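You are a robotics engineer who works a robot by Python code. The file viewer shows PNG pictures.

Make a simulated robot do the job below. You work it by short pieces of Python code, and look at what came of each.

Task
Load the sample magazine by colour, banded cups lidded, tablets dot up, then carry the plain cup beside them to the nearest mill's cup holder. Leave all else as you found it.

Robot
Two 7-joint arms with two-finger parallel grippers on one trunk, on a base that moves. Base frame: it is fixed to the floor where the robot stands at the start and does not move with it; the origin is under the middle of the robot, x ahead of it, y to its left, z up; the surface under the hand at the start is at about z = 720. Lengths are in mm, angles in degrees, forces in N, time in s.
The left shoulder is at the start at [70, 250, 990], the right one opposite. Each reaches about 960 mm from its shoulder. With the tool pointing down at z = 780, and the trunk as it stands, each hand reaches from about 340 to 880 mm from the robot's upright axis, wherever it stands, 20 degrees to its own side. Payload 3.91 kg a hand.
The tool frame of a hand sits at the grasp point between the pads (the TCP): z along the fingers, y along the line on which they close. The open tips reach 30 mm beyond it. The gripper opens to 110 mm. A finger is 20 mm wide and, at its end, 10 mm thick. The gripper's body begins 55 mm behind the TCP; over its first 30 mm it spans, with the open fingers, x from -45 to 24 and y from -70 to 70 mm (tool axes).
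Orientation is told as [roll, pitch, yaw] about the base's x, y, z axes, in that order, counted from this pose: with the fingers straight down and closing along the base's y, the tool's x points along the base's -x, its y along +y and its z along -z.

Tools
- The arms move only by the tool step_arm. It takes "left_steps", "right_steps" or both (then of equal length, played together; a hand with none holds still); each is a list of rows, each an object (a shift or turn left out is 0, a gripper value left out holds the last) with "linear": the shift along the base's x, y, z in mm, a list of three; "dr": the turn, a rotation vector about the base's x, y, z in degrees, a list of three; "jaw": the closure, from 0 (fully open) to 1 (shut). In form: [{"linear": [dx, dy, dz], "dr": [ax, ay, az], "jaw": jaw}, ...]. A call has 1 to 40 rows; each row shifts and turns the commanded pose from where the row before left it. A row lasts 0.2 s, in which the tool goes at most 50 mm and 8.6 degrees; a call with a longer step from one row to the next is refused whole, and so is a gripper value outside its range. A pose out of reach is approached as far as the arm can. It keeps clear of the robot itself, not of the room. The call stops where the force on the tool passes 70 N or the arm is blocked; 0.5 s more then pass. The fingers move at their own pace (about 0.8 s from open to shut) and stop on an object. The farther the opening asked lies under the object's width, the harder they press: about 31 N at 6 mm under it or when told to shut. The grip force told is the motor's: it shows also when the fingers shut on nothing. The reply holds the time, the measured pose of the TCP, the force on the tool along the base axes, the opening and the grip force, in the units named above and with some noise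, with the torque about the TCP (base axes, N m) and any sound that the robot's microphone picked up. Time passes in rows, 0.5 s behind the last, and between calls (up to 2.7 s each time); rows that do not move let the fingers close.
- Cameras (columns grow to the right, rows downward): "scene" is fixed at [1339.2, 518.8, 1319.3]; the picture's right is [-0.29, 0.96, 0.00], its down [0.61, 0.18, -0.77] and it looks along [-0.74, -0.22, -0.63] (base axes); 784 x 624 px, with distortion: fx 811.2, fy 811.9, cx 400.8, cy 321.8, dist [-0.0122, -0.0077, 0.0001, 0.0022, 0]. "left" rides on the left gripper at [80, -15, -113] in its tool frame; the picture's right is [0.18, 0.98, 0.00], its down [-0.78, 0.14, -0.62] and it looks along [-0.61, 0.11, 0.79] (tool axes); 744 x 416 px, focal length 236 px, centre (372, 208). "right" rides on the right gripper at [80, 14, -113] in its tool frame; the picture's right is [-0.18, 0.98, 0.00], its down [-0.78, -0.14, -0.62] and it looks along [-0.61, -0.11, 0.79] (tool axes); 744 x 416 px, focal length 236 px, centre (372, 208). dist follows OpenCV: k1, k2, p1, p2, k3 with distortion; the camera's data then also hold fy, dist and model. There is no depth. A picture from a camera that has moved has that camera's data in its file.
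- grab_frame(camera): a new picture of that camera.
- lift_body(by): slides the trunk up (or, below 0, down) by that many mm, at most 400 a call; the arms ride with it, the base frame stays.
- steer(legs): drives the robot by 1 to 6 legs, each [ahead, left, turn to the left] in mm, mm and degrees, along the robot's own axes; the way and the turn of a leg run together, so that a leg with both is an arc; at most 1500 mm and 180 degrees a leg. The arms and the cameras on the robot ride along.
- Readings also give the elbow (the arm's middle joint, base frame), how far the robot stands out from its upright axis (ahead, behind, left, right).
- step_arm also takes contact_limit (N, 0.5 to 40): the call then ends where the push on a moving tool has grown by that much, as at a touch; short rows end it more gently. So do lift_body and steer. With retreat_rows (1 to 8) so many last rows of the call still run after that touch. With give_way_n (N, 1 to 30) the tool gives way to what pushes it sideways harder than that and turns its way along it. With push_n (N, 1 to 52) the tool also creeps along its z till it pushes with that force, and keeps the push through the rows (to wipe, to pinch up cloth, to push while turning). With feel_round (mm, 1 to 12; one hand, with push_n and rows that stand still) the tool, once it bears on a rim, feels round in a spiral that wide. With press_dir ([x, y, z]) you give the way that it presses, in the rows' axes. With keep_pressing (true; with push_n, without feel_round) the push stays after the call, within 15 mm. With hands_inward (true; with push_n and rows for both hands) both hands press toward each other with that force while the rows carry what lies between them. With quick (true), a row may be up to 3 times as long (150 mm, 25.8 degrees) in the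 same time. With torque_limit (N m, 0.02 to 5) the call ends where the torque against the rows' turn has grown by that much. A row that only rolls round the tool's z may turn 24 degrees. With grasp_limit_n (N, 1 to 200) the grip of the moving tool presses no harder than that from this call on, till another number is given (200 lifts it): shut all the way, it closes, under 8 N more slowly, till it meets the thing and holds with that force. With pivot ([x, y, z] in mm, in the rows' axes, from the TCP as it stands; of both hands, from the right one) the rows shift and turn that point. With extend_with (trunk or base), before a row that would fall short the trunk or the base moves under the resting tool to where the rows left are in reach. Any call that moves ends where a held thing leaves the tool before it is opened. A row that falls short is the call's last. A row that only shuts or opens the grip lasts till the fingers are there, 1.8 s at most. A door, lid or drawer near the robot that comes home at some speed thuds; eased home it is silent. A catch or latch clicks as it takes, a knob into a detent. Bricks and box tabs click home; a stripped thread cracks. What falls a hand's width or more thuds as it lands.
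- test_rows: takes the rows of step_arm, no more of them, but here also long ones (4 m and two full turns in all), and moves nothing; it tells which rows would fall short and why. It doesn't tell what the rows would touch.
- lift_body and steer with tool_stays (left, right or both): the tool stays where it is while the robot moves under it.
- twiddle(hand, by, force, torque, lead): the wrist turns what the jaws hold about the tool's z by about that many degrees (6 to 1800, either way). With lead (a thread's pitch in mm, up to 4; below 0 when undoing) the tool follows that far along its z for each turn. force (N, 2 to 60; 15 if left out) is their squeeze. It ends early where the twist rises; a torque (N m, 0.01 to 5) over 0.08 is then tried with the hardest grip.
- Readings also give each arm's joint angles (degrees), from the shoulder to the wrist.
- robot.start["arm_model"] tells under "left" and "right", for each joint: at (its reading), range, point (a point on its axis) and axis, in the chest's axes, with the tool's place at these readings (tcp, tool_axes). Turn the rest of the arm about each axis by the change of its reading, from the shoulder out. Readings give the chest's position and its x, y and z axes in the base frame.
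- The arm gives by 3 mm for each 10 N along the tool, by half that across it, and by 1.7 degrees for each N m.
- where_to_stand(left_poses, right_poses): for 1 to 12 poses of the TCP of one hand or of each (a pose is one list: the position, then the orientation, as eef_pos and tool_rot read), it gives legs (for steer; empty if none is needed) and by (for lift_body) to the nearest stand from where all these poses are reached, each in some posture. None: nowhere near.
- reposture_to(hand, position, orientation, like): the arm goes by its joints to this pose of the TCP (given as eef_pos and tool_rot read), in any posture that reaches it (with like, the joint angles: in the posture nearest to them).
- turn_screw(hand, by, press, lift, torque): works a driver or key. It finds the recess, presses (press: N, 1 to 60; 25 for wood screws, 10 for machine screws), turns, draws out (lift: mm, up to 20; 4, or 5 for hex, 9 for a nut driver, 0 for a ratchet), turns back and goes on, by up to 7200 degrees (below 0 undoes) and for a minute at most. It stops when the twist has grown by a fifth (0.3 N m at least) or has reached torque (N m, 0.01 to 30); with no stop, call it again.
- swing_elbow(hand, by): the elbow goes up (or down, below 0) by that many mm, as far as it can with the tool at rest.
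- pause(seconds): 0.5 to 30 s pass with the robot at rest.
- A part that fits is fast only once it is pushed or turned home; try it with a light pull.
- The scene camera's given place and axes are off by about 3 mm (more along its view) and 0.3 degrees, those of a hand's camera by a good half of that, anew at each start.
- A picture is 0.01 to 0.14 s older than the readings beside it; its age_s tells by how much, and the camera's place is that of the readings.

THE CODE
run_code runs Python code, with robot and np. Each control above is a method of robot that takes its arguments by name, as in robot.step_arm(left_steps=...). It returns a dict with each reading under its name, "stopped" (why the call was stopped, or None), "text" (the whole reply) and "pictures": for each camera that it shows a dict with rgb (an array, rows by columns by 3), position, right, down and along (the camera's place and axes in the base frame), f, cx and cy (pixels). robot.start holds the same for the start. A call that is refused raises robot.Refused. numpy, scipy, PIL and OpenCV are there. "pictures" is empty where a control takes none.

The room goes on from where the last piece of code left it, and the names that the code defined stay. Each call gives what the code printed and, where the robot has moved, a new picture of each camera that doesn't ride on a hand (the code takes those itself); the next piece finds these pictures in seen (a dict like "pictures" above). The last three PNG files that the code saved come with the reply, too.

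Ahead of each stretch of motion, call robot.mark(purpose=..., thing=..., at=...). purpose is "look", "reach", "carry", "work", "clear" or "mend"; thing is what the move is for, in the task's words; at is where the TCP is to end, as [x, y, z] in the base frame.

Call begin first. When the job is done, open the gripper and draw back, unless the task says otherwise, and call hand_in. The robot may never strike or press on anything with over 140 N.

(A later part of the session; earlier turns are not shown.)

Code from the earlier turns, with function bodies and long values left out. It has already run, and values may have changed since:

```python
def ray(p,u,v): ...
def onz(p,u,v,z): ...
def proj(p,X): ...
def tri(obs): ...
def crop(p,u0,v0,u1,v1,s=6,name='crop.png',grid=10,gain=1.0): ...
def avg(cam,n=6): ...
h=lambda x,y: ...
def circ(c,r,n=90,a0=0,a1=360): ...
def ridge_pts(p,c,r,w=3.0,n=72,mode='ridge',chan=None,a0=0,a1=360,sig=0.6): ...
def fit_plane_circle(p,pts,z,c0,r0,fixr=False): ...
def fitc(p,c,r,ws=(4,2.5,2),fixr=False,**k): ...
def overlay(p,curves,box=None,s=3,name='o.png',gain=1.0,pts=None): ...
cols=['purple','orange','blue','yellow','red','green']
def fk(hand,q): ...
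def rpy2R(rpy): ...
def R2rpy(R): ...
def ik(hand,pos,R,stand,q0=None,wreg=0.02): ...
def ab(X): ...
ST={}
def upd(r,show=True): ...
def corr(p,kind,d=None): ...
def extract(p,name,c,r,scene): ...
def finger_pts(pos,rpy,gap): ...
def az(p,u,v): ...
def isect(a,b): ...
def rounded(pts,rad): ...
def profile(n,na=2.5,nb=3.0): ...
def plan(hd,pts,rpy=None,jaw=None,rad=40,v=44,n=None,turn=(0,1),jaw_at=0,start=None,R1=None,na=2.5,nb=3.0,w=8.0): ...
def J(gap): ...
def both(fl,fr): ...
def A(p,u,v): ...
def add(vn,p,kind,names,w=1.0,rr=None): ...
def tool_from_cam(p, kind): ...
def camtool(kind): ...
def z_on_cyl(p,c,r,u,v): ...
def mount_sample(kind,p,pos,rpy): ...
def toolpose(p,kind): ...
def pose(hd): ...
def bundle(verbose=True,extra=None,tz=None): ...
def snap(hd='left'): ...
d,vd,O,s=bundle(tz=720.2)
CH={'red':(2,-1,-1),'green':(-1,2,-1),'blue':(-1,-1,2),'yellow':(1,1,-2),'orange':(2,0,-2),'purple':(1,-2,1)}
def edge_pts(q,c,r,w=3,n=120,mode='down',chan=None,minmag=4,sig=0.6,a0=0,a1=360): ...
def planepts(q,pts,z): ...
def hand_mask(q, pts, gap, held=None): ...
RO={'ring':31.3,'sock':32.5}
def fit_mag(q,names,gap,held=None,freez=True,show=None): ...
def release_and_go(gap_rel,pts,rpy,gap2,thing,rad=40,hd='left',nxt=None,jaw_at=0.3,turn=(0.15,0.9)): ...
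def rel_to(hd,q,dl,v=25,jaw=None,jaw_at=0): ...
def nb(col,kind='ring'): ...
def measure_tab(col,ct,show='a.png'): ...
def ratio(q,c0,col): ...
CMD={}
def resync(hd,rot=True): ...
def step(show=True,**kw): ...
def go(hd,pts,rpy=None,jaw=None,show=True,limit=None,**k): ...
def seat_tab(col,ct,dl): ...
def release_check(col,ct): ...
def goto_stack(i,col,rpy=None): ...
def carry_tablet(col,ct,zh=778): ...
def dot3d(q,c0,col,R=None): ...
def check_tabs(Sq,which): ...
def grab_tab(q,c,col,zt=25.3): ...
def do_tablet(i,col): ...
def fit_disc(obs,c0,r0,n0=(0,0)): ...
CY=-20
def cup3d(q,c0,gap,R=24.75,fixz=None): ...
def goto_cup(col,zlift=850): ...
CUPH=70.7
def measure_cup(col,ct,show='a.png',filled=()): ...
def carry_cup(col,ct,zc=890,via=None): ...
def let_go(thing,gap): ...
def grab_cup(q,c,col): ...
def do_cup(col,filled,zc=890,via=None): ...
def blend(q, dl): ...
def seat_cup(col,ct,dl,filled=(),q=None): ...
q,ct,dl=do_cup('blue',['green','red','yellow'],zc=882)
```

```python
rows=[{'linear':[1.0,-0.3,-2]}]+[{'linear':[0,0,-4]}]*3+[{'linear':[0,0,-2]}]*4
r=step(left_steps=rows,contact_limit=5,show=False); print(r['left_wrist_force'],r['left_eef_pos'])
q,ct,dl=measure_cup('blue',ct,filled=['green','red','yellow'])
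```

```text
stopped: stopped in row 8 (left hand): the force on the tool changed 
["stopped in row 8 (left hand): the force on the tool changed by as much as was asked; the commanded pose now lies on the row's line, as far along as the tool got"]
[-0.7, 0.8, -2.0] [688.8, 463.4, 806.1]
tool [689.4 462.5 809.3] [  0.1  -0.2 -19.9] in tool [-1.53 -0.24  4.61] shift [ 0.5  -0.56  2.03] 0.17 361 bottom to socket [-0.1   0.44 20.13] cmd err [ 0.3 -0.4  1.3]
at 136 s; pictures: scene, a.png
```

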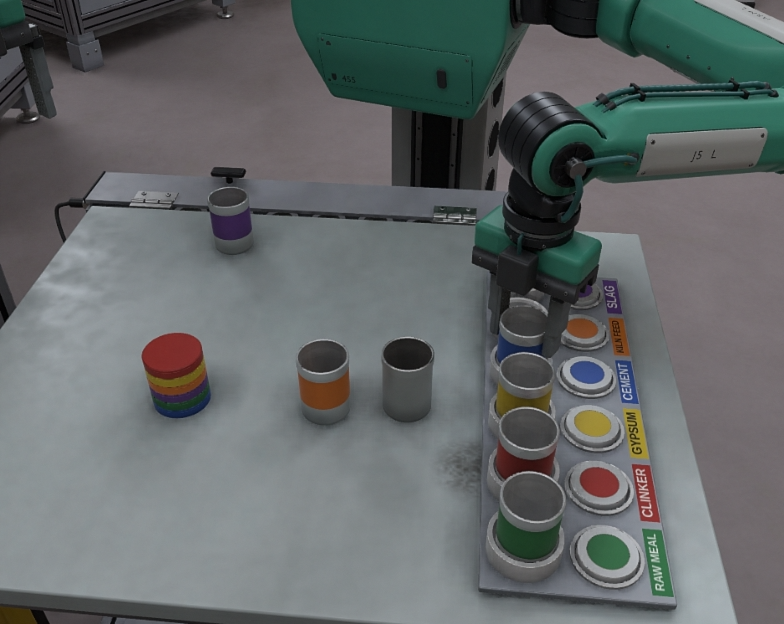

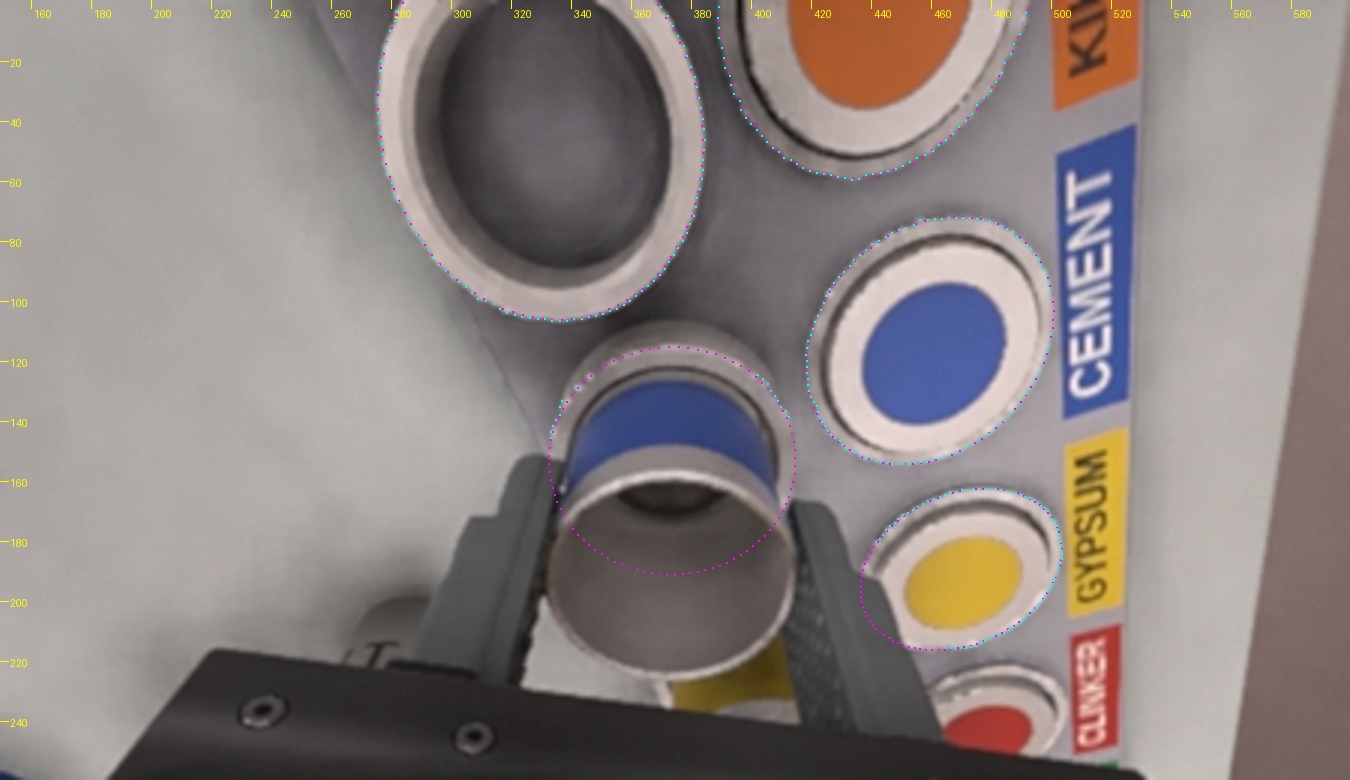

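```python
let_go('blue cup',66)
q,ct,dl=do_cup('orange',['green','red','yellow','blue'],zc=895)
```

```text
t 139.1 stopped: None
  left [787.5, 281.8, 833.4] [0.0, -0.3, -19.8] F [0.0, -0.6, 0.3] gap 69.9 0.0 elb [569.9, 585.0, 971.9]
  right [731.0, -86.6, 975.1] [0.2, -0.1, 69.5] F [0.6, 0.1, -0.7] gap 110.0 0.2 elb [452.7, -313.8, 1066.5]
rim by size [790.2 280.6 789.6] at z [789.1 280.7 791.7] 24.41 0.18 in tool [ 0.11 -0.97 41.71] cmd err [ 0.5  0.8 -2.3]
held [ 0.74 -0.32  3.34] 26.04 0.13 gap 51.7 18.4
t 145.5 stopped: None
  left [619.4, 446.2, 836.0] [0.2, -0.1, -19.9] F [0.0, -0.3, -2.4] gap 51.7 18.8 elb [435.5, 766.2, 967.7]
  right [730.3, -84.9, 975.3] [0.3, -0.3, 69.6] F [0.7, 0.6, -0.2] gap 110.0 0.1 elb [453.9, -313.8, 1066.4]
tool [619.7 446.  836.4] [  0.3  -0.2 -19.8] in tool [ 0.68 -0.18  5.3 ] shift [ 0.67 -1.34  0.52] 0.25 406 bottom to socket [-0.73  1.27 -7.75] cmd err [ 0.4 -2.8 -0.8]
stopped: stopped in row 10 (left hand): the force on the tool changed
["stopped in row 10 (left hand): the force on the tool changed by as much as was asked; the commanded pose now lies on the row's line, as far along as the tool got"]
[-1.1, 1.3, 0.4] [618.5, 447.4, 808.0]
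tool [618.9 448.2 809. ] [  0.2  -0.2 -19.9] in tool [ 0.81 -0.14  5.05] shift [ 0.61 -0.8   1.04] 0.19 364 bottom to socket [ 0.19 -0.46 19.93] cmd err [0.1 0.3 0.4]
at 148 s; pictures: scene, b.png, a.png
```

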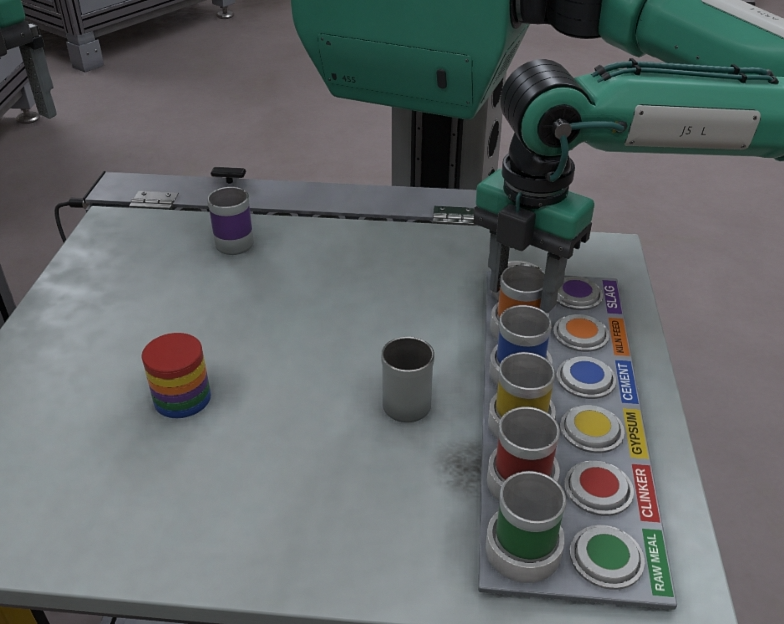

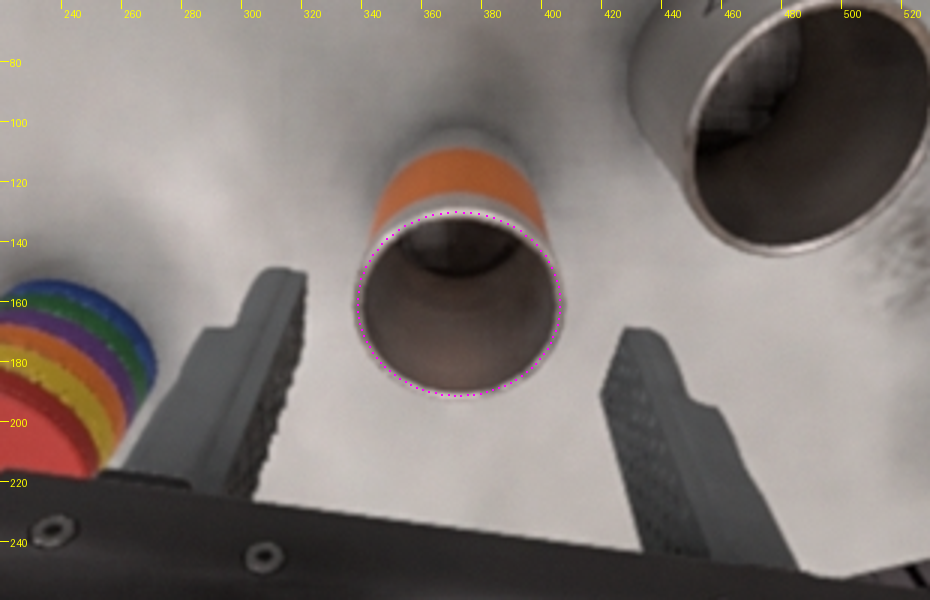

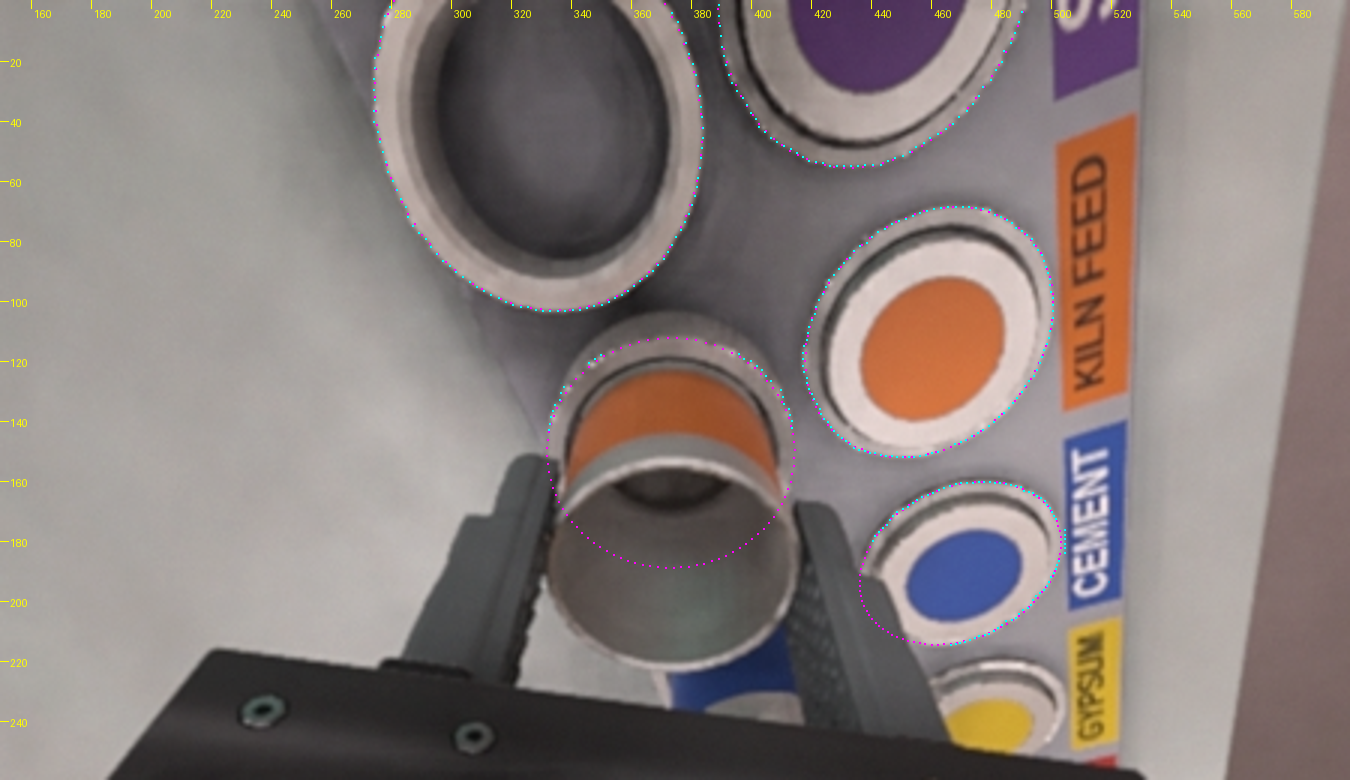

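```python
let_go('orange cup',66)
q,ct,dl=do_cup('purple',['green','red','yellow','blue','orange'],zc=872)
```

```text
t 152.5 stopped: None
  left [541.2, 60.7, 834.5] [0.2, -0.2, -19.9] F [-0.2, 0.1, -0.4] gap 69.7 0.0 elb [597.9, 425.8, 987.3]
  right [730.6, -88.0, 975.7] [0.4, -0.3, 69.6] F [-1.0, -0.1, 0.7] gap 110.0 0.1 elb [452.8, -313.8, 1067.0]
rim by size [541.   59.4 796. ] at z [543.2  59.1 791.7] 25.45 0.26 in tool [ 0.1  -2.04 44.34] cmd err [3.3 1.6 0.3]
held [ 0.7  -0.54  0.44] 25.98 0.21 gap 50.6 18.1
t 158.9 stopped: None
  left [547.3, 433.6, 830.6] [0.1, -0.3, -19.9] F [0.4, 0.6, -1.6] gap 50.6 18.4 elb [414.3, 778.4, 974.0]
  right [730.8, -86.7, 975.7] [0.3, -0.2, 69.7] F [0.1, 1.1, -0.4] gap 110.0 0.0 elb [450.5, -319.0, 1069.9]
tool [548.9 434.4 831.9] [  0.1  -0.1 -19.9] in tool [ 0.64 -0.26  2.56] shift [ 0.66 -1.01  0.18] 0.22 247 bottom to socket [-2.24 -0.56 -6.32] cmd err [ 2.  -0.7 -2.4]
stopped: stopped in row 10 (left hand): the force on the tool changed
["stopped in row 10 (left hand): the force on the tool changed by as much as was asked; the commanded pose now lies on the row's line, as far along as the tool got"]
[1.5, 0.1, -0.1] [545.5, 434.4, 804.0]
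tool [547.5 434.8 806.5] [  0.1  -0.2 -19.9] in tool [ 1.41 -0.17  2.24] shift [ 1.3  -0.53  1.08] 0.18 211 bottom to socket [ 0.36 -0.76 19.71] cmd err [0.8 0.2 1. ]
at 161 s; pictures: scene, b.png, a.png
```

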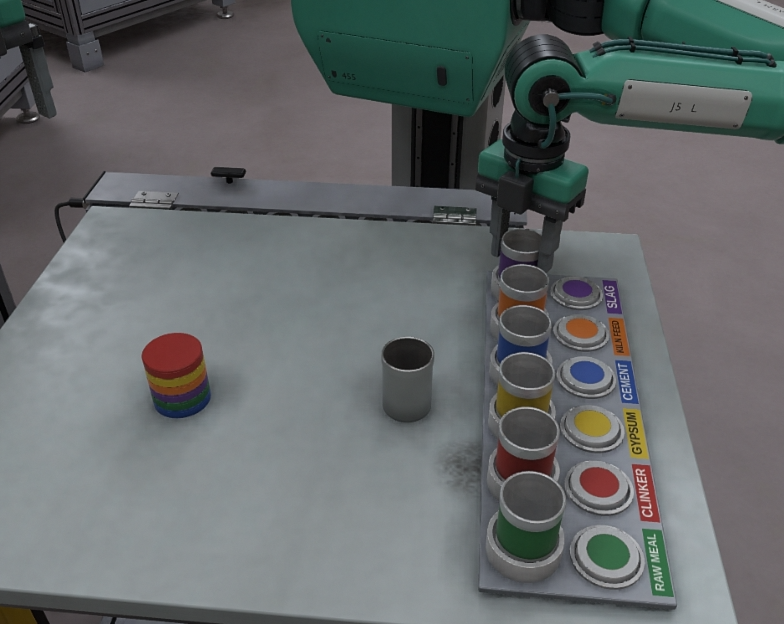

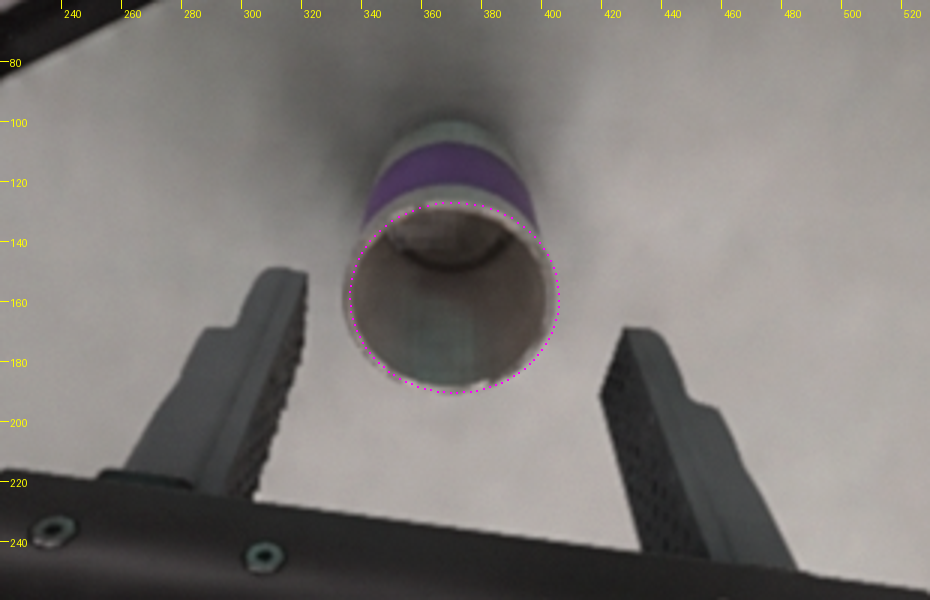

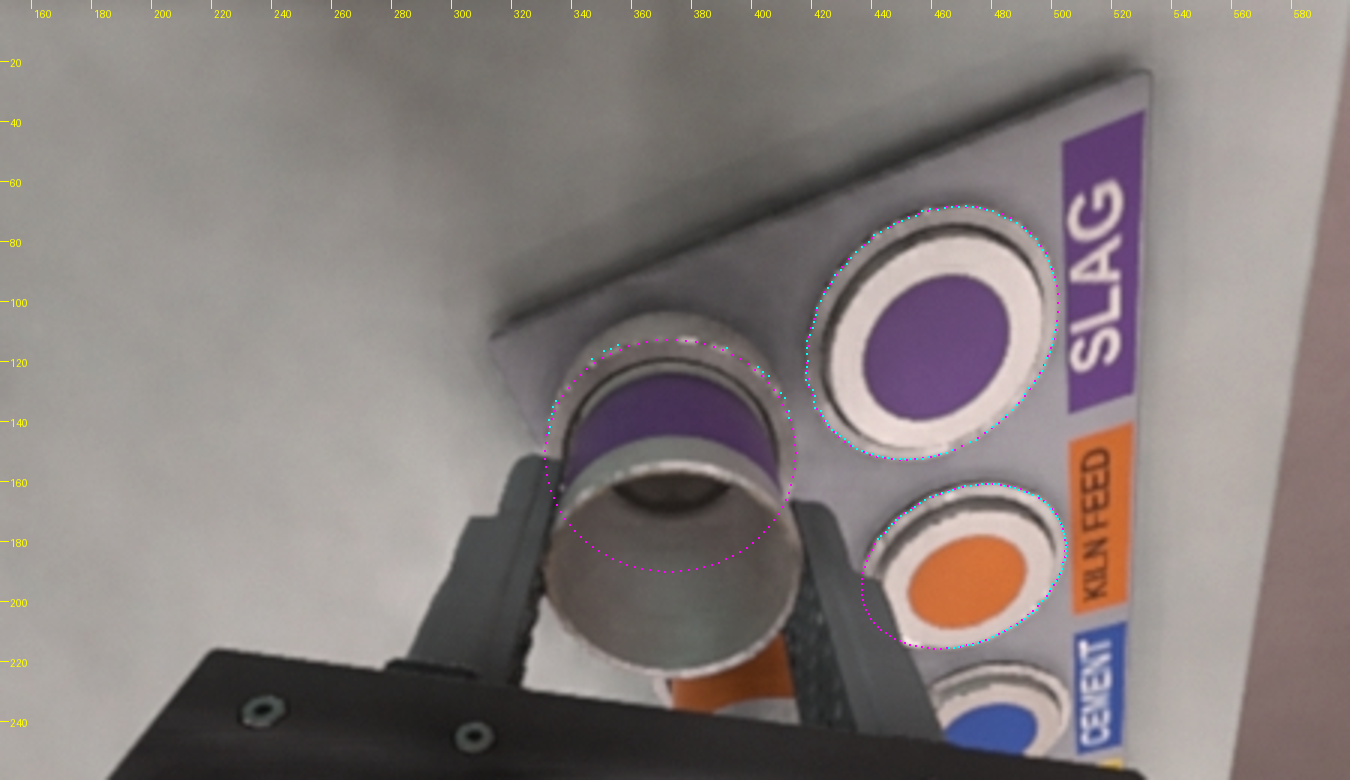

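```python
LIDZ=785.7; LIDH=10.9; LID=np.array([818.6,131.8,LIDZ]); lids=['red','yellow','orange','purple','green','blue']
S=robot.grab_frame(camera='scene')['pictures']['scene']; Sq=corr(S,'S')
def lid_fit(q,c0,col,r0=28.8,gap=None,span=100,fixr=False):
    c=np.array(c0,float); r=r0
    a=np.degrees(np.arctan2(c[1]-q['position'][1],c[0]-q['position'][0]))
    for w in(7,3,2):
        pts=edge_pts(q,c,r,w=w,n=80,mode='down',chan=CH[col],a0=a-span,a1=a+span,minmag=5)
        if gap: pts=pts[hand_mask(q,pts,gap)]
        c,r,e=fit_plane_circle(q,pts,c[2],c,r0 if fixr else r,fixr)
    return c,r,e,pts
print('scene lid',lid_fit(Sq,LID,'red',span=80)[:3])
let_go('purple cup',66)
def goto_lid(i,zlift=856):
    col=lids[i]; p0=CMD['left'][0]; G=LID-[0,0,i*LIDH]; zh=G[2]+22.3+17
    u=(G-p0)[:2]; u/=np.linalg.norm(u)
    robot.mark(purpose='reach',thing=col+' lid',at=[float(G[0]),float(G[1]),float(G[2]+22)])
    go('left',[[p0[0],p0[1],zlift+8],[G[0]-u[0]*70,G[1]-u[1]*70,852],[G[0],G[1],min(848,zh+40)],[G[0],G[1],zh]],[0,0,CY],J(74),rad=[22,45,18],jaw_at=0.3,nb=4)
    q=snap(); c,r,e,pts=lid_fit(q,G,col)
    print('lid',c.round(1),round(r,2),round(e,2),len(pts),'in tool',(q['Rtool'].T@(c-q['tool'])).round(2),'cmd err',(q['tool']-CMD['left'][0]).round(1),(np.array(ST['left_eef_pos'])-CMD['left'][0]).round(1))
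    overlay(q,[circ(c,r)],box=(280,70,470,230),s=5,name='b.png',gain=1.2,pts=pts)
    return q,c,r
q,c,r_=goto_lid(0)
S=robot.grab_frame(camera='scene')['pictures']['scene']; Sq=corr(S,'S'); RIM={}
cur=[]
for k in cols:
    cc,rr,e,pts=fitc(Sq,np.r_[O['sock_'+k][:2],802.7],24.8,ws=(4,2.5,2),sig=0.6); RIM[k]=cc; cur.append(circ(cc,rr)); print(k,(cc-O['sock_'+k]).round(2),round(rr,2),round(e,2))
overlay(Sq,cur,box=(460,210,680,600),s=4,name='a.png')
```

```text
scene lid (array([819.38570579, 133.4186864 , 785.7       ]), np.float64(28.730774018039632), np.float64(0.009797191399211869))
t 165.8 stopped: None
  left [819.0, 129.7, 823.4] [0.3, -0.1, -19.9] F [0.7, 0.8, -0.5] gap 74.2 0.1 elb [597.8, 428.0, 973.0]
  right [731.2, -87.3, 975.1] [0.4, -0.2, 69.6] F [0.8, 0.1, 0.2] gap 110.0 0.2 elb [451.0, -314.4, 1066.4]
lid [818.8 131.5 785.7] 28.46 0.07 80 in tool [ 1.31  1.61 39.97] cmd err [ 0.7 -2.4  0.7] [ 0.4 -2.1 -1.6]
purple [-1.01 -0.24 50.56] 25.74 0.52
orange [ 0.41 -0.67 50.56] 24.76 0.18
blue [ 0.28 -1.37 50.56] 24.71 0.15
yellow [ 0.43 -1.55 50.56] 24.72 0.14
red [ 0.68 -1.33 50.56] 24.72 0.12
green [ 0.77 -0.15 50.56] 24.79 0.18
at 166 s; pictures: scene, b.png, a.png
```

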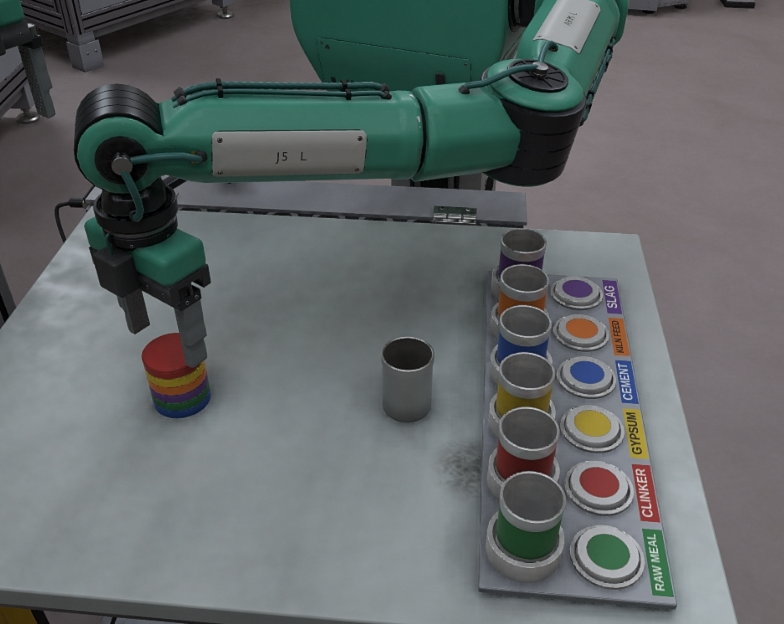

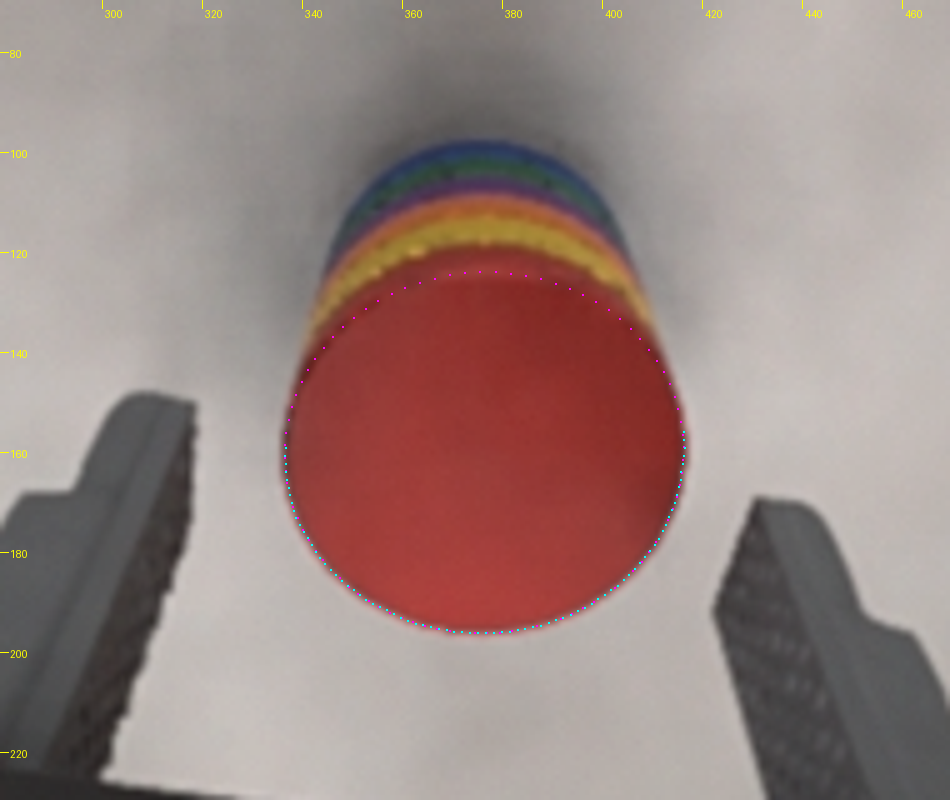

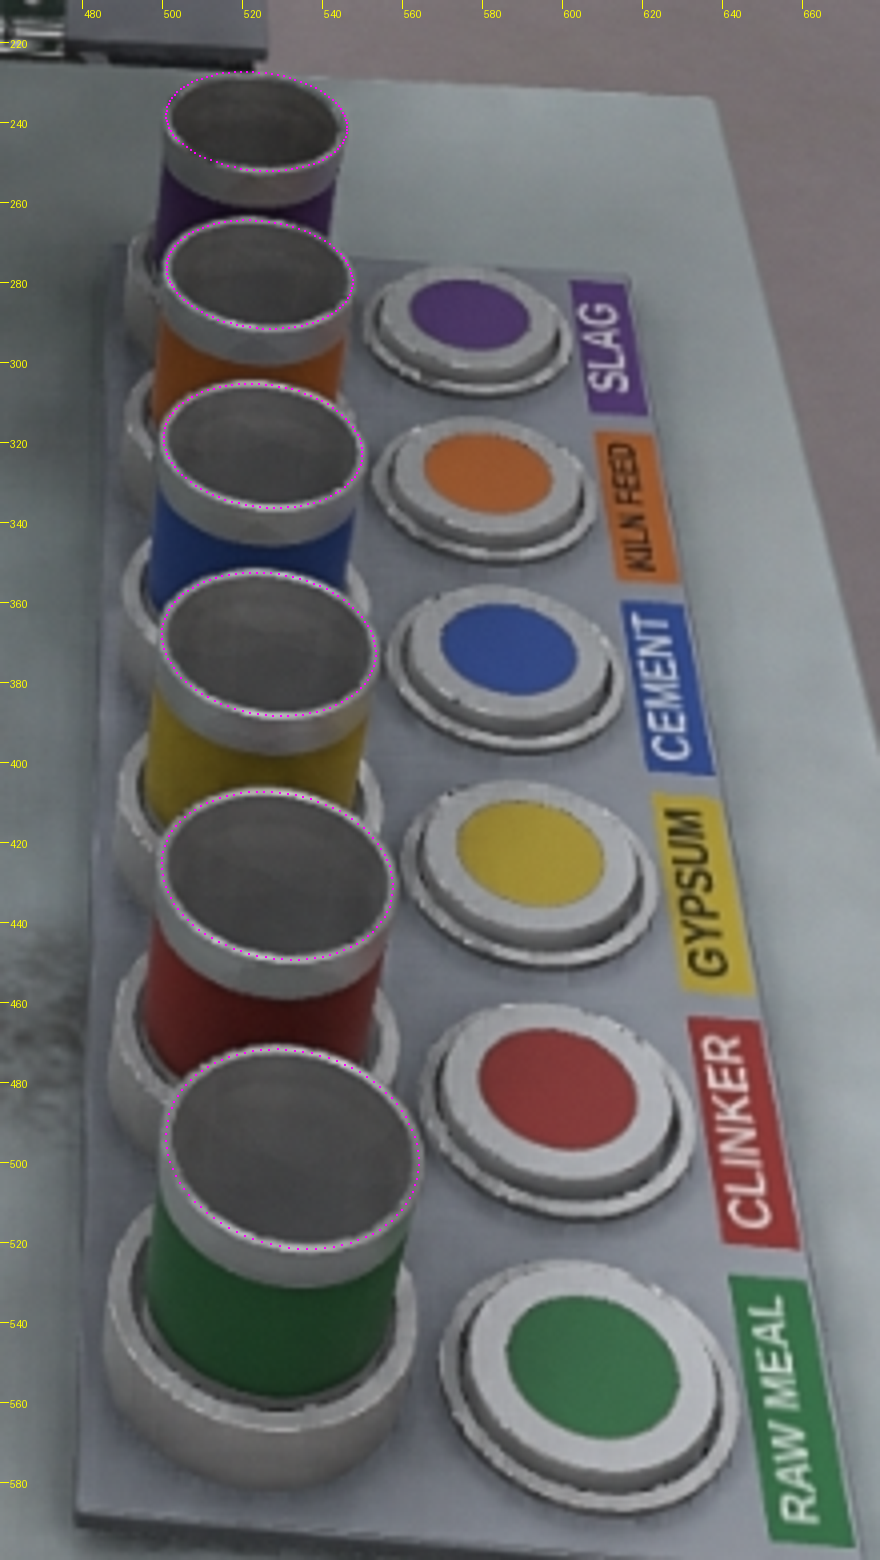

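```python
LR={k:28.5 for k in cols}
def lid3d(q,c0,col,gap=None):
    c,r,e,pts=lid_fit(q,c0,col,r0=28.5,gap=gap,span=100); o=np.array(q['position'])
    return o+(c-o)*LR[col]/r,c,r,e,pts
def grab_lid(q,c,i):
    col=lids[i]; G=LID-[0,0,i*LIDH]
    dl=c-q['tool']; cx=blend(q,dl)
    go('left',[np.r_[CMD['left'][0][:2]+cx,0.5*(G[2]+22.5)+0.5*(CMD['left'][0][2]+dl[2]+22.5)]],None,J(66),v=12,jaw_at=0.5,na=1.5,nb=2,show=False)
    q=snap(); c3,c,r,e,pts=lid3d(q,c,col); ct=q['Rtool'].T@(c3-q['tool']); cz=q['Rtool'].T@(c-q['tool'])
    print('before closing: by size',ct.round(2),'by height',cz.round(2),'reading',round(ST['left_eef_pos'][2]-G[2],1),round(r,2))
    ct=(ct+cz)/2
    if not(20.0<ct[2]<24.3 and abs(ct[1])<2.6 and abs(ct[0])<4): print('CHECK'); return q,ct,False
    step(left_steps=[{'jaw':J(49)}],show=False,grasp_limit_n=18)
    q=snap(); c,r,e,pts=lid_fit(q,q['tool']+q['Rtool']@ct,col,r0=28.5,gap=ST['left_finger_gap'],fixr=True); ct=q['Rtool'].T@(c-q['tool'])
    print('held',ct.round(2),round(e,2),ST['left_finger_gap'],ST['left_finger_force'])
    overlay(q,[circ(c,28.5)],box=(280,90,470,230),s=4,name='b.png',gain=1.2,pts=pts)
    return q,ct,55<ST['left_finger_gap']<58.5
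q,ct,ok=grab_lid(q,c,0)
```

```text
before closing: by size [-0.3  -0.34 24.16] by height [ 0.77 -0.54 22.31] reading 21.2 28.12
held [ 0.37 -0.22 23.24] 0.08 57.7 17.8
at 168 s; pictures: scene, b.png
```

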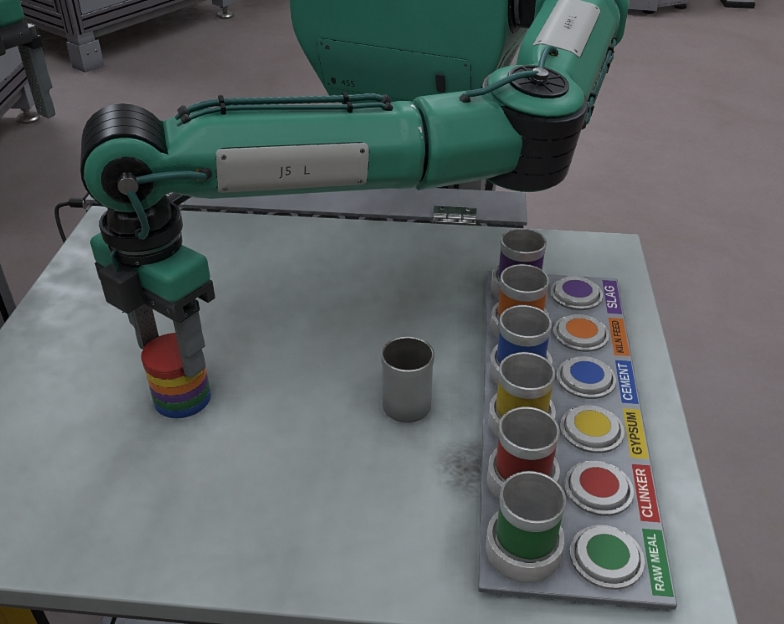

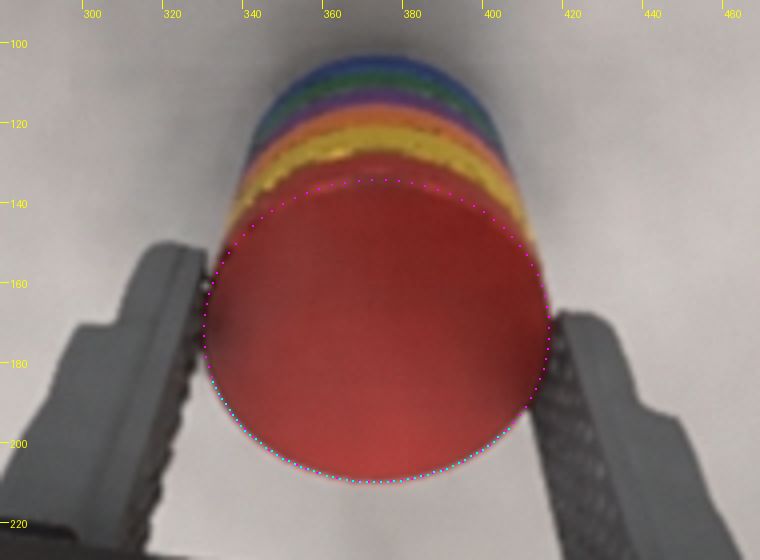

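```python
CUPOFF={'purple':(0,0.3),'orange':(0.1,0),'blue':(0,-0.6),'yellow':(0.2,-0.8),'red':(0.3,-0.6),'green':(0.4,0.5)}
RIMZ=802.7
def measure_lid(col,ct,show='a.png'):
    q=snap(); gap=ST['left_finger_gap']
    c,r,e,pts=lid_fit(q,q['tool']+q['Rtool']@ct,col,r0=28.3,gap=gap,fixr=True); ct2=q['Rtool'].T@(c-q['tool'])
    i=cols.index(col); names=['ring_'+cols[j] for j in(i-1,i,i+1) if 0<=j<6]
    sh,e2,n=fit_mag(q,names,gap,(30,ct2[2],ct2[2]+11))
    rim=np.r_[O['sock_'+col][:2]+CUPOFF[col],RIMZ]+sh*[1,1,0.5]
    dl=rim-c
    if show: overlay(q,[circ(O[nm]+sh,RO['ring']) for nm in names]+[circ(c,28.3),circ(rim,26),circ(O['sock_'+col]+sh,31.6)],box=(260,40,530,240),s=4,name=show,gain=1.2)
    print('tool',q['tool'].round(1),R2rpy(q['Rtool']).round(1),'in tool',ct2.round(2),round(e,2),'shift',sh.round(2),round(e2,2),n,'lid top to rim',dl.round(2),'cmd err',(q['tool']-CMD['left'][0]).round(1),(np.array(ST['left_eef_pos'])-CMD['left'][0]).round(1))
    return q,ct2,dl
def carry_lid(col,ct):
    p0=CMD['left'][0]; T=np.r_[O['sock_'+col][:2]+CUPOFF[col]+[0.7,-0.4],RIMZ]-rpy2R([0,0,CY])@[ct[0],ct[1]+0.3,0]; zh=RIMZ+10+11+ct[2]
    robot.mark(purpose='carry',thing=col+' lid',at=[float(T[0]),float(T[1]),float(RIMZ+3+ct[2])])
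    go('left',[[p0[0],p0[1],868],[T[0],T[1],872],[T[0],T[1],zh]],[0,0,CY],rad=[30,18],nb=4,v=40)
    return measure_lid(col,ct)
ct[2]=22.5
q,ct,dl=carry_lid('red',ct)
S=robot.grab_frame(camera='scene')['pictures']['scene']; crop(S,470,360,620,500,s=6,name='b.png',gain=1.2)
```

```text
t 171.5 stopped: None
  left [835.6, 490.4, 845.0] [0.0, -0.2, -19.9] F [-0.6, 0.3, -0.7] gap 57.7 18.0 elb [522.9, 678.4, 974.2]
  right [731.2, -86.6, 974.8] [0.3, -0.2, 69.6] F [0.5, -1.1, -0.3] gap 110.0 0.0 elb [449.2, -314.2, 1065.9]
tool [836.9 490.7 846.3] [  0.1  -0.  -19.9] in tool [ 0.58 -0.13 22.5 ] 0.09 shift [1.4  0.51 0.98] 0.15 249 lid top to rim [  0.63  -0.32 -20.57] cmd err [0.3 1.3 0.1] [-1.   1.  -1.2]
at 172 s; pictures: scene, a.png, b.png
```

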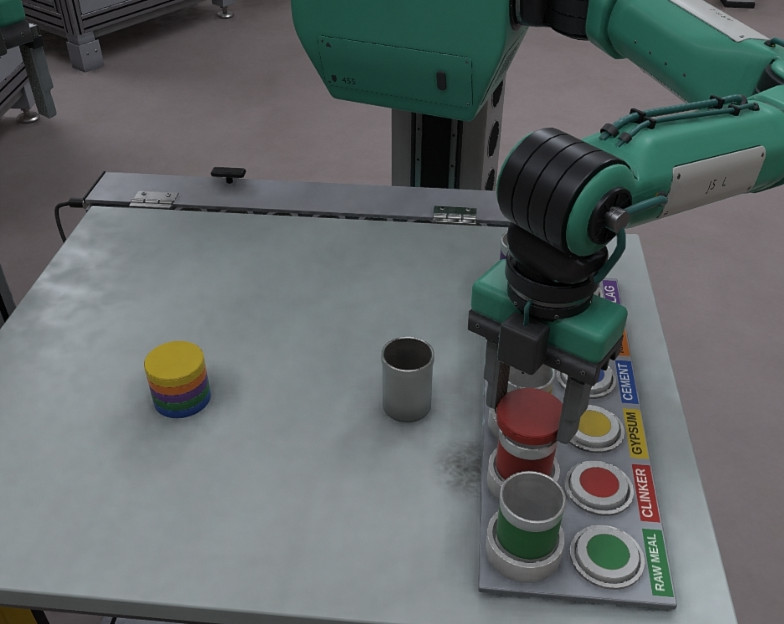

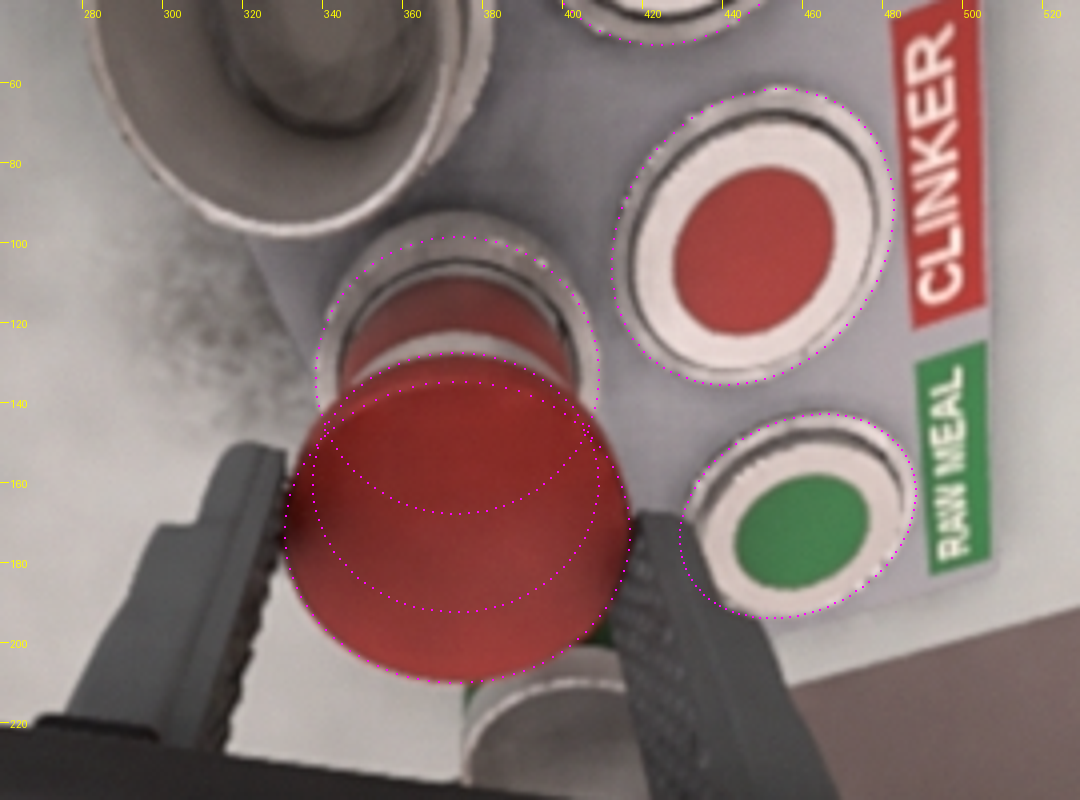

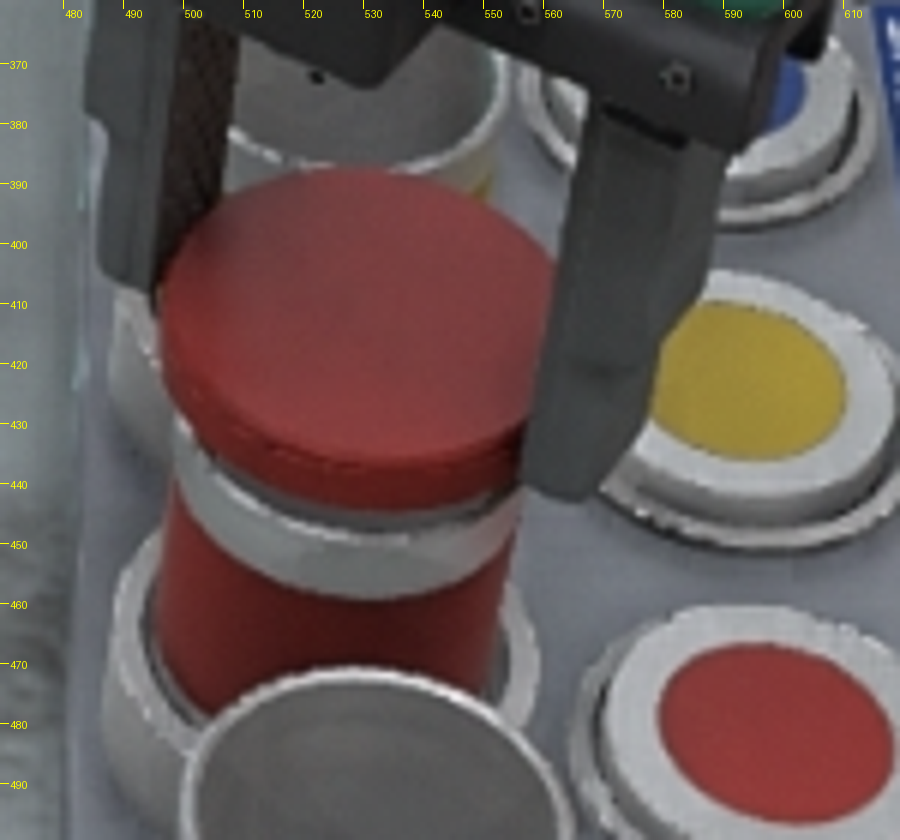

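```python
def seat_lid(col,ct,q,dl,limit=4):
    h_=-dl[2]-11; cx=blend(q,dl)
    rows=[{'linear':[cx[0],cx[1],-h_*0.45]},{'linear':[0,0,-(h_*0.55-1.5)]}]+[{'linear':[0,0,-2.5]}]*6
    r=step(left_steps=rows,contact_limit=limit,show=False); print(r['left_wrist_force'],r['left_eef_pos'])
    return measure_lid(col,ct)
q,ct,dl=seat_lid('red',ct,q,dl)
S=robot.grab_frame(camera='scene')['pictures']['scene']; crop(S,470,360,620,500,s=6,name='b.png',gain=1.2)
```

```text
stopped: stopped in row 8 (left hand): the force on the tool changed 
['heard: snap', "stopped in row 8 (left hand): the force on the tool changed by as much as was asked; the commanded pose now lies on the row's line, as far along as the tool got"]
[0.5, -0.3, -0.6] [837.8, 490.4, 828.3]
tool [838.9 489.8 829.6] [  0.2  -0.1 -19.9] in tool [ 0.5   0.37 22.5 ] 0.18 shift [ 2.17 -0.21  1.05] 0.14 245 lid top to rim [-0.85 -0.53 -3.91] cmd err [ 0.4 -0.3  0.5] [-0.6  0.4 -0.8]
at 174 s; pictures: scene, a.png, b.png
```

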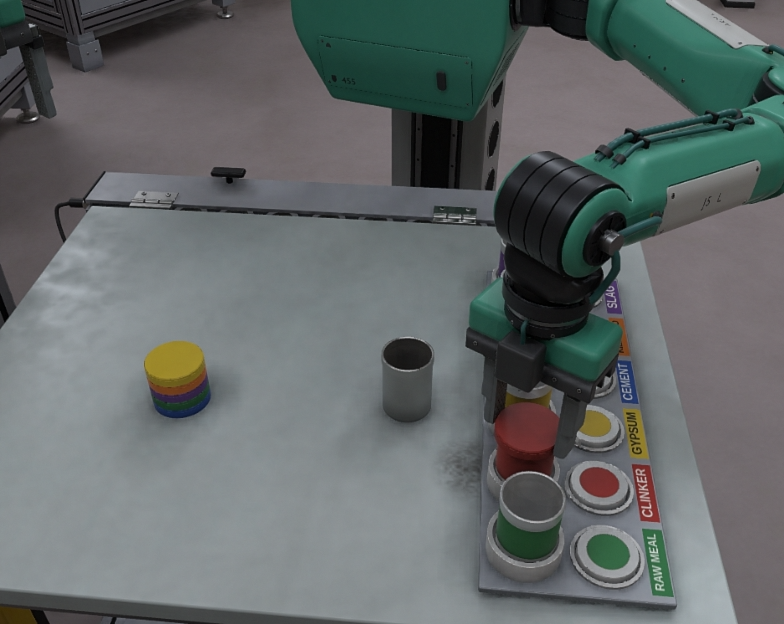

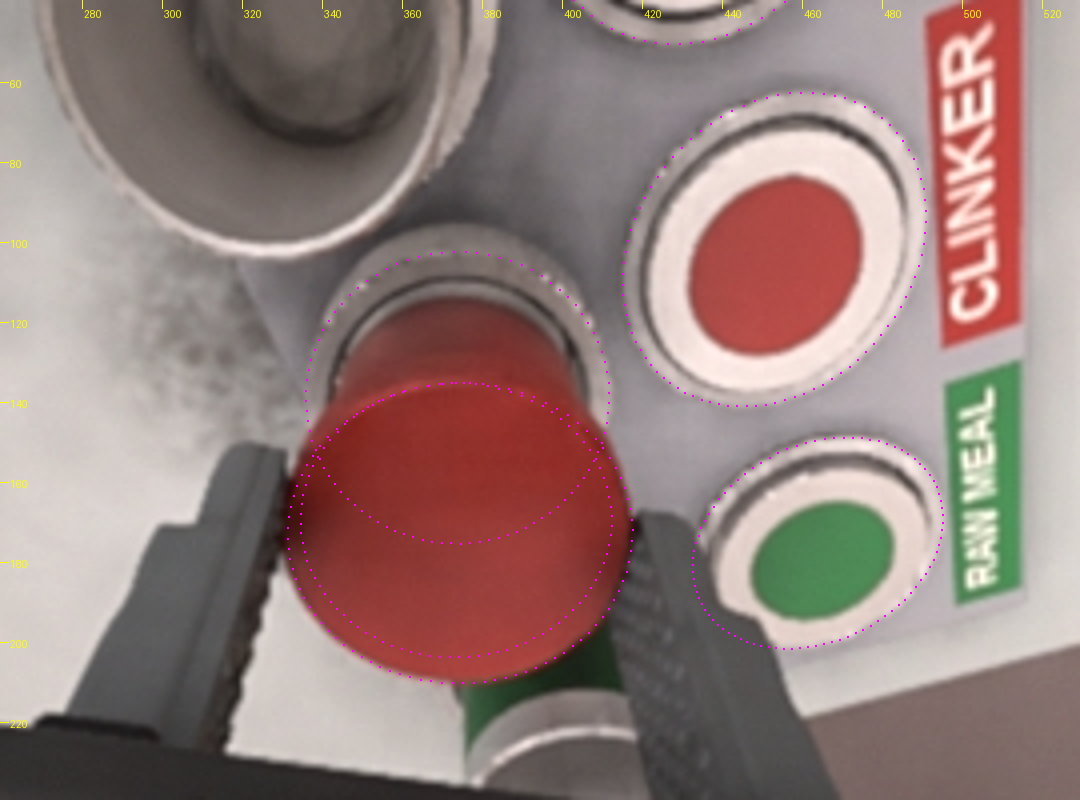

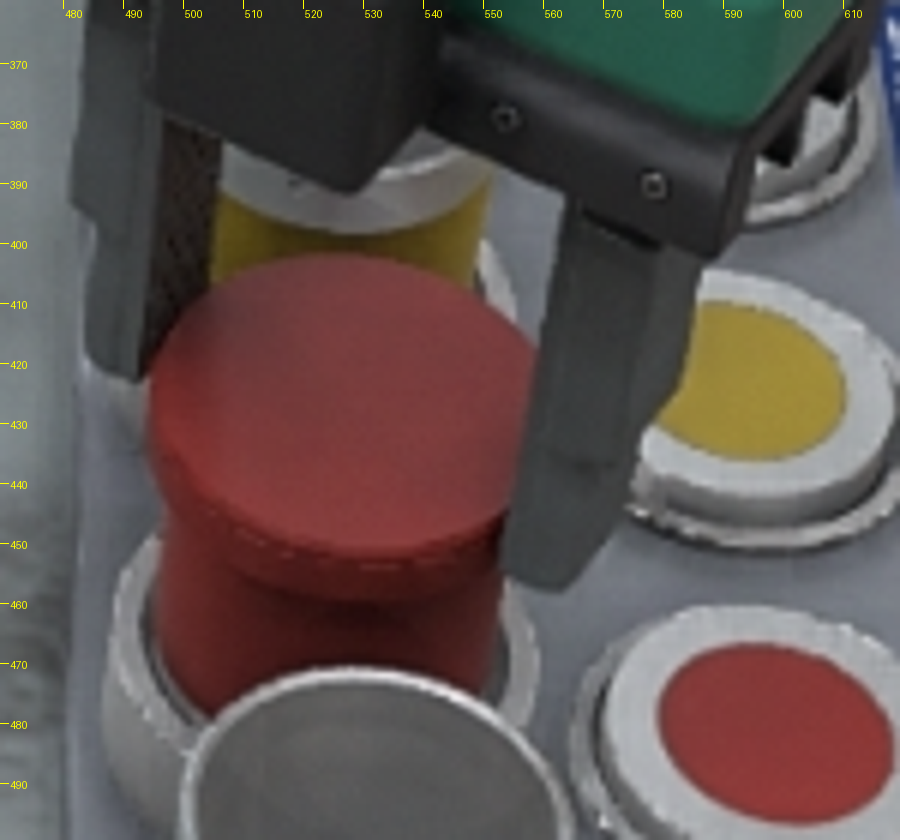

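```python
LR={k:28.25 for k in cols}
def grab_lid(q,c,i):
    col=lids[i]; G=LID-[0,0,i*LIDH]
    dl=c-q['tool']; cx=blend(q,dl)
    go('left',[np.r_[CMD['left'][0][:2]+cx,0.5*(G[2]+22.5)+0.5*(CMD['left'][0][2]+dl[2]+22.5)]],None,J(66),v=12,jaw_at=0.5,na=1.5,nb=2,show=False)
    q=snap(); c3,c,r,e,pts=lid3d(q,c,col); ct=q['Rtool'].T@(c3-q['tool']); cz=q['Rtool'].T@(c-q['tool']); zr=ST['left_eef_pos'][2]+1.2-G[2]
    print('before closing: by size',ct.round(2),'by height',cz.round(2),'reading',round(zr,1),round(r,2))
    z=np.median([ct[2],cz[2],zr]); c,r,e,pts=lid_fit(q,q['tool']+q['Rtool']@[cz[0],cz[1],z],col,r0=28.3,fixr=True); ct=q['Rtool'].T@(c-q['tool'])
    if not(20.0<ct[2]<24.2 and abs(ct[1])<2.6 and abs(ct[0])<4): print('CHECK',ct); return q,ct,False
    step(left_steps=[{'jaw':J(49)}],show=False)
    q=snap(); c,r,e,pts=lid_fit(q,q['tool']+q['Rtool']@ct,col,r0=28.3,gap=ST['left_finger_gap'],fixr=True); ct=q['Rtool'].T@(c-q['tool'])
    print('held',ct.round(2),round(e,2),ST['left_finger_gap'],ST['left_finger_force'])
    overlay(q,[circ(c,28.3)],box=(280,90,470,230),s=4,name='b.png',gain=1.2,pts=pts)
    return q,ct,55<ST['left_finger_gap']<59
def do_lid(i):
    col=lids[i]
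    q,c,r_=goto_lid(i,zlift=850)
    if np.hypot(*(c-LID)[:2])>4 or abs(r_-28.4)>0.8: print('CHECK place'); return q,c,None
    q,ct,ok=grab_lid(q,c,i)
    if not ok: return q,ct,None
    q,ct,dl=carry_lid(col,ct)
    if ST['stopped'] or np.hypot(*dl[:2])>3.5: print('CHECK offset'); return q,ct,dl
    return seat_lid(col,ct,q,dl)
let_go('red lid',68)
q,ct,dl=do_lid(1)
S=robot.grab_frame(camera='scene')['pictures']['scene']; crop(S,470,310,620,490,s=5,name='c.png',gain=1.2)
```

```text
t 177.9 stopped: None
  left [816.9, 133.0, 813.6] [0.2, 0.1, -20.0] F [-0.4, 0.7, -0.5] gap 73.6 0.1 elb [598.1, 433.9, 965.6]
  right [731.0, -86.6, 974.6] [0.3, -0.3, 69.6] F [-0.3, 0.1, -0.3] gap 110.0 0.1 elb [451.0, -314.8, 1069.7]
lid [818.6 132.7 774.8] 28.47 0.01 80 in tool [-0.65 -0.5  40.05] cmd err [-0.5  1.4  0.8] [-1.7  1.2 -0.5]
before closing: by size [-0.67 -1.17 22.83] by height [-0.53 -1.19 22.59] reading 22.3 28.2
held [-1.27 -0.37 22.59] 0.01 57.5 18.1
t 183.2 stopped: None
  left [760.3, 477.0, 845.7] [0.3, -0.3, -20.1] F [0.3, 0.0, -1.1] gap 57.5 18.0 elb [486.6, 722.0, 968.2]
  right [730.2, -86.1, 975.6] [0.2, -0.2, 69.6] F [0.3, -0.1, 0.9] gap 110.0 0.1 elb [452.1, -313.8, 1068.2]
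tool [761.6 477.6 847.3] [  0.4  -0.2 -20. ] in tool [-1.79  0.13 22.6 ] 0.17 shift [0.98 0.34 0.96] 0.15 253 lid top to rim [  0.57  -1.   -21.48] cmd err [-1.   1.6  1. ] [-2.2  1.  -0.6]
stopped: stopped in row 8 (left hand): the force on the tool changed 
['heard: snap', "stopped in row 8 (left hand): the force on the tool changed by as much as was asked; the commanded pose now lies on the row's line, as far along as the tool got"]
[-0.4, 0.3, 0.6] [760.6, 476.3, 828.8]
tool [761.9 477.3 829.1] [  0.4  -0.1 -19.9] in tool [-1.74  0.07 22.6 ] 0.16 shift [0.86 0.65 0.17] 0.14 255 lid top to rim [ 0.23 -0.37 -3.7 ] cmd err [0.5 0.4 0.1] [-0.8 -0.6 -0.2]
at 185 s; pictures: scene, b.png, a.png, c.png
```

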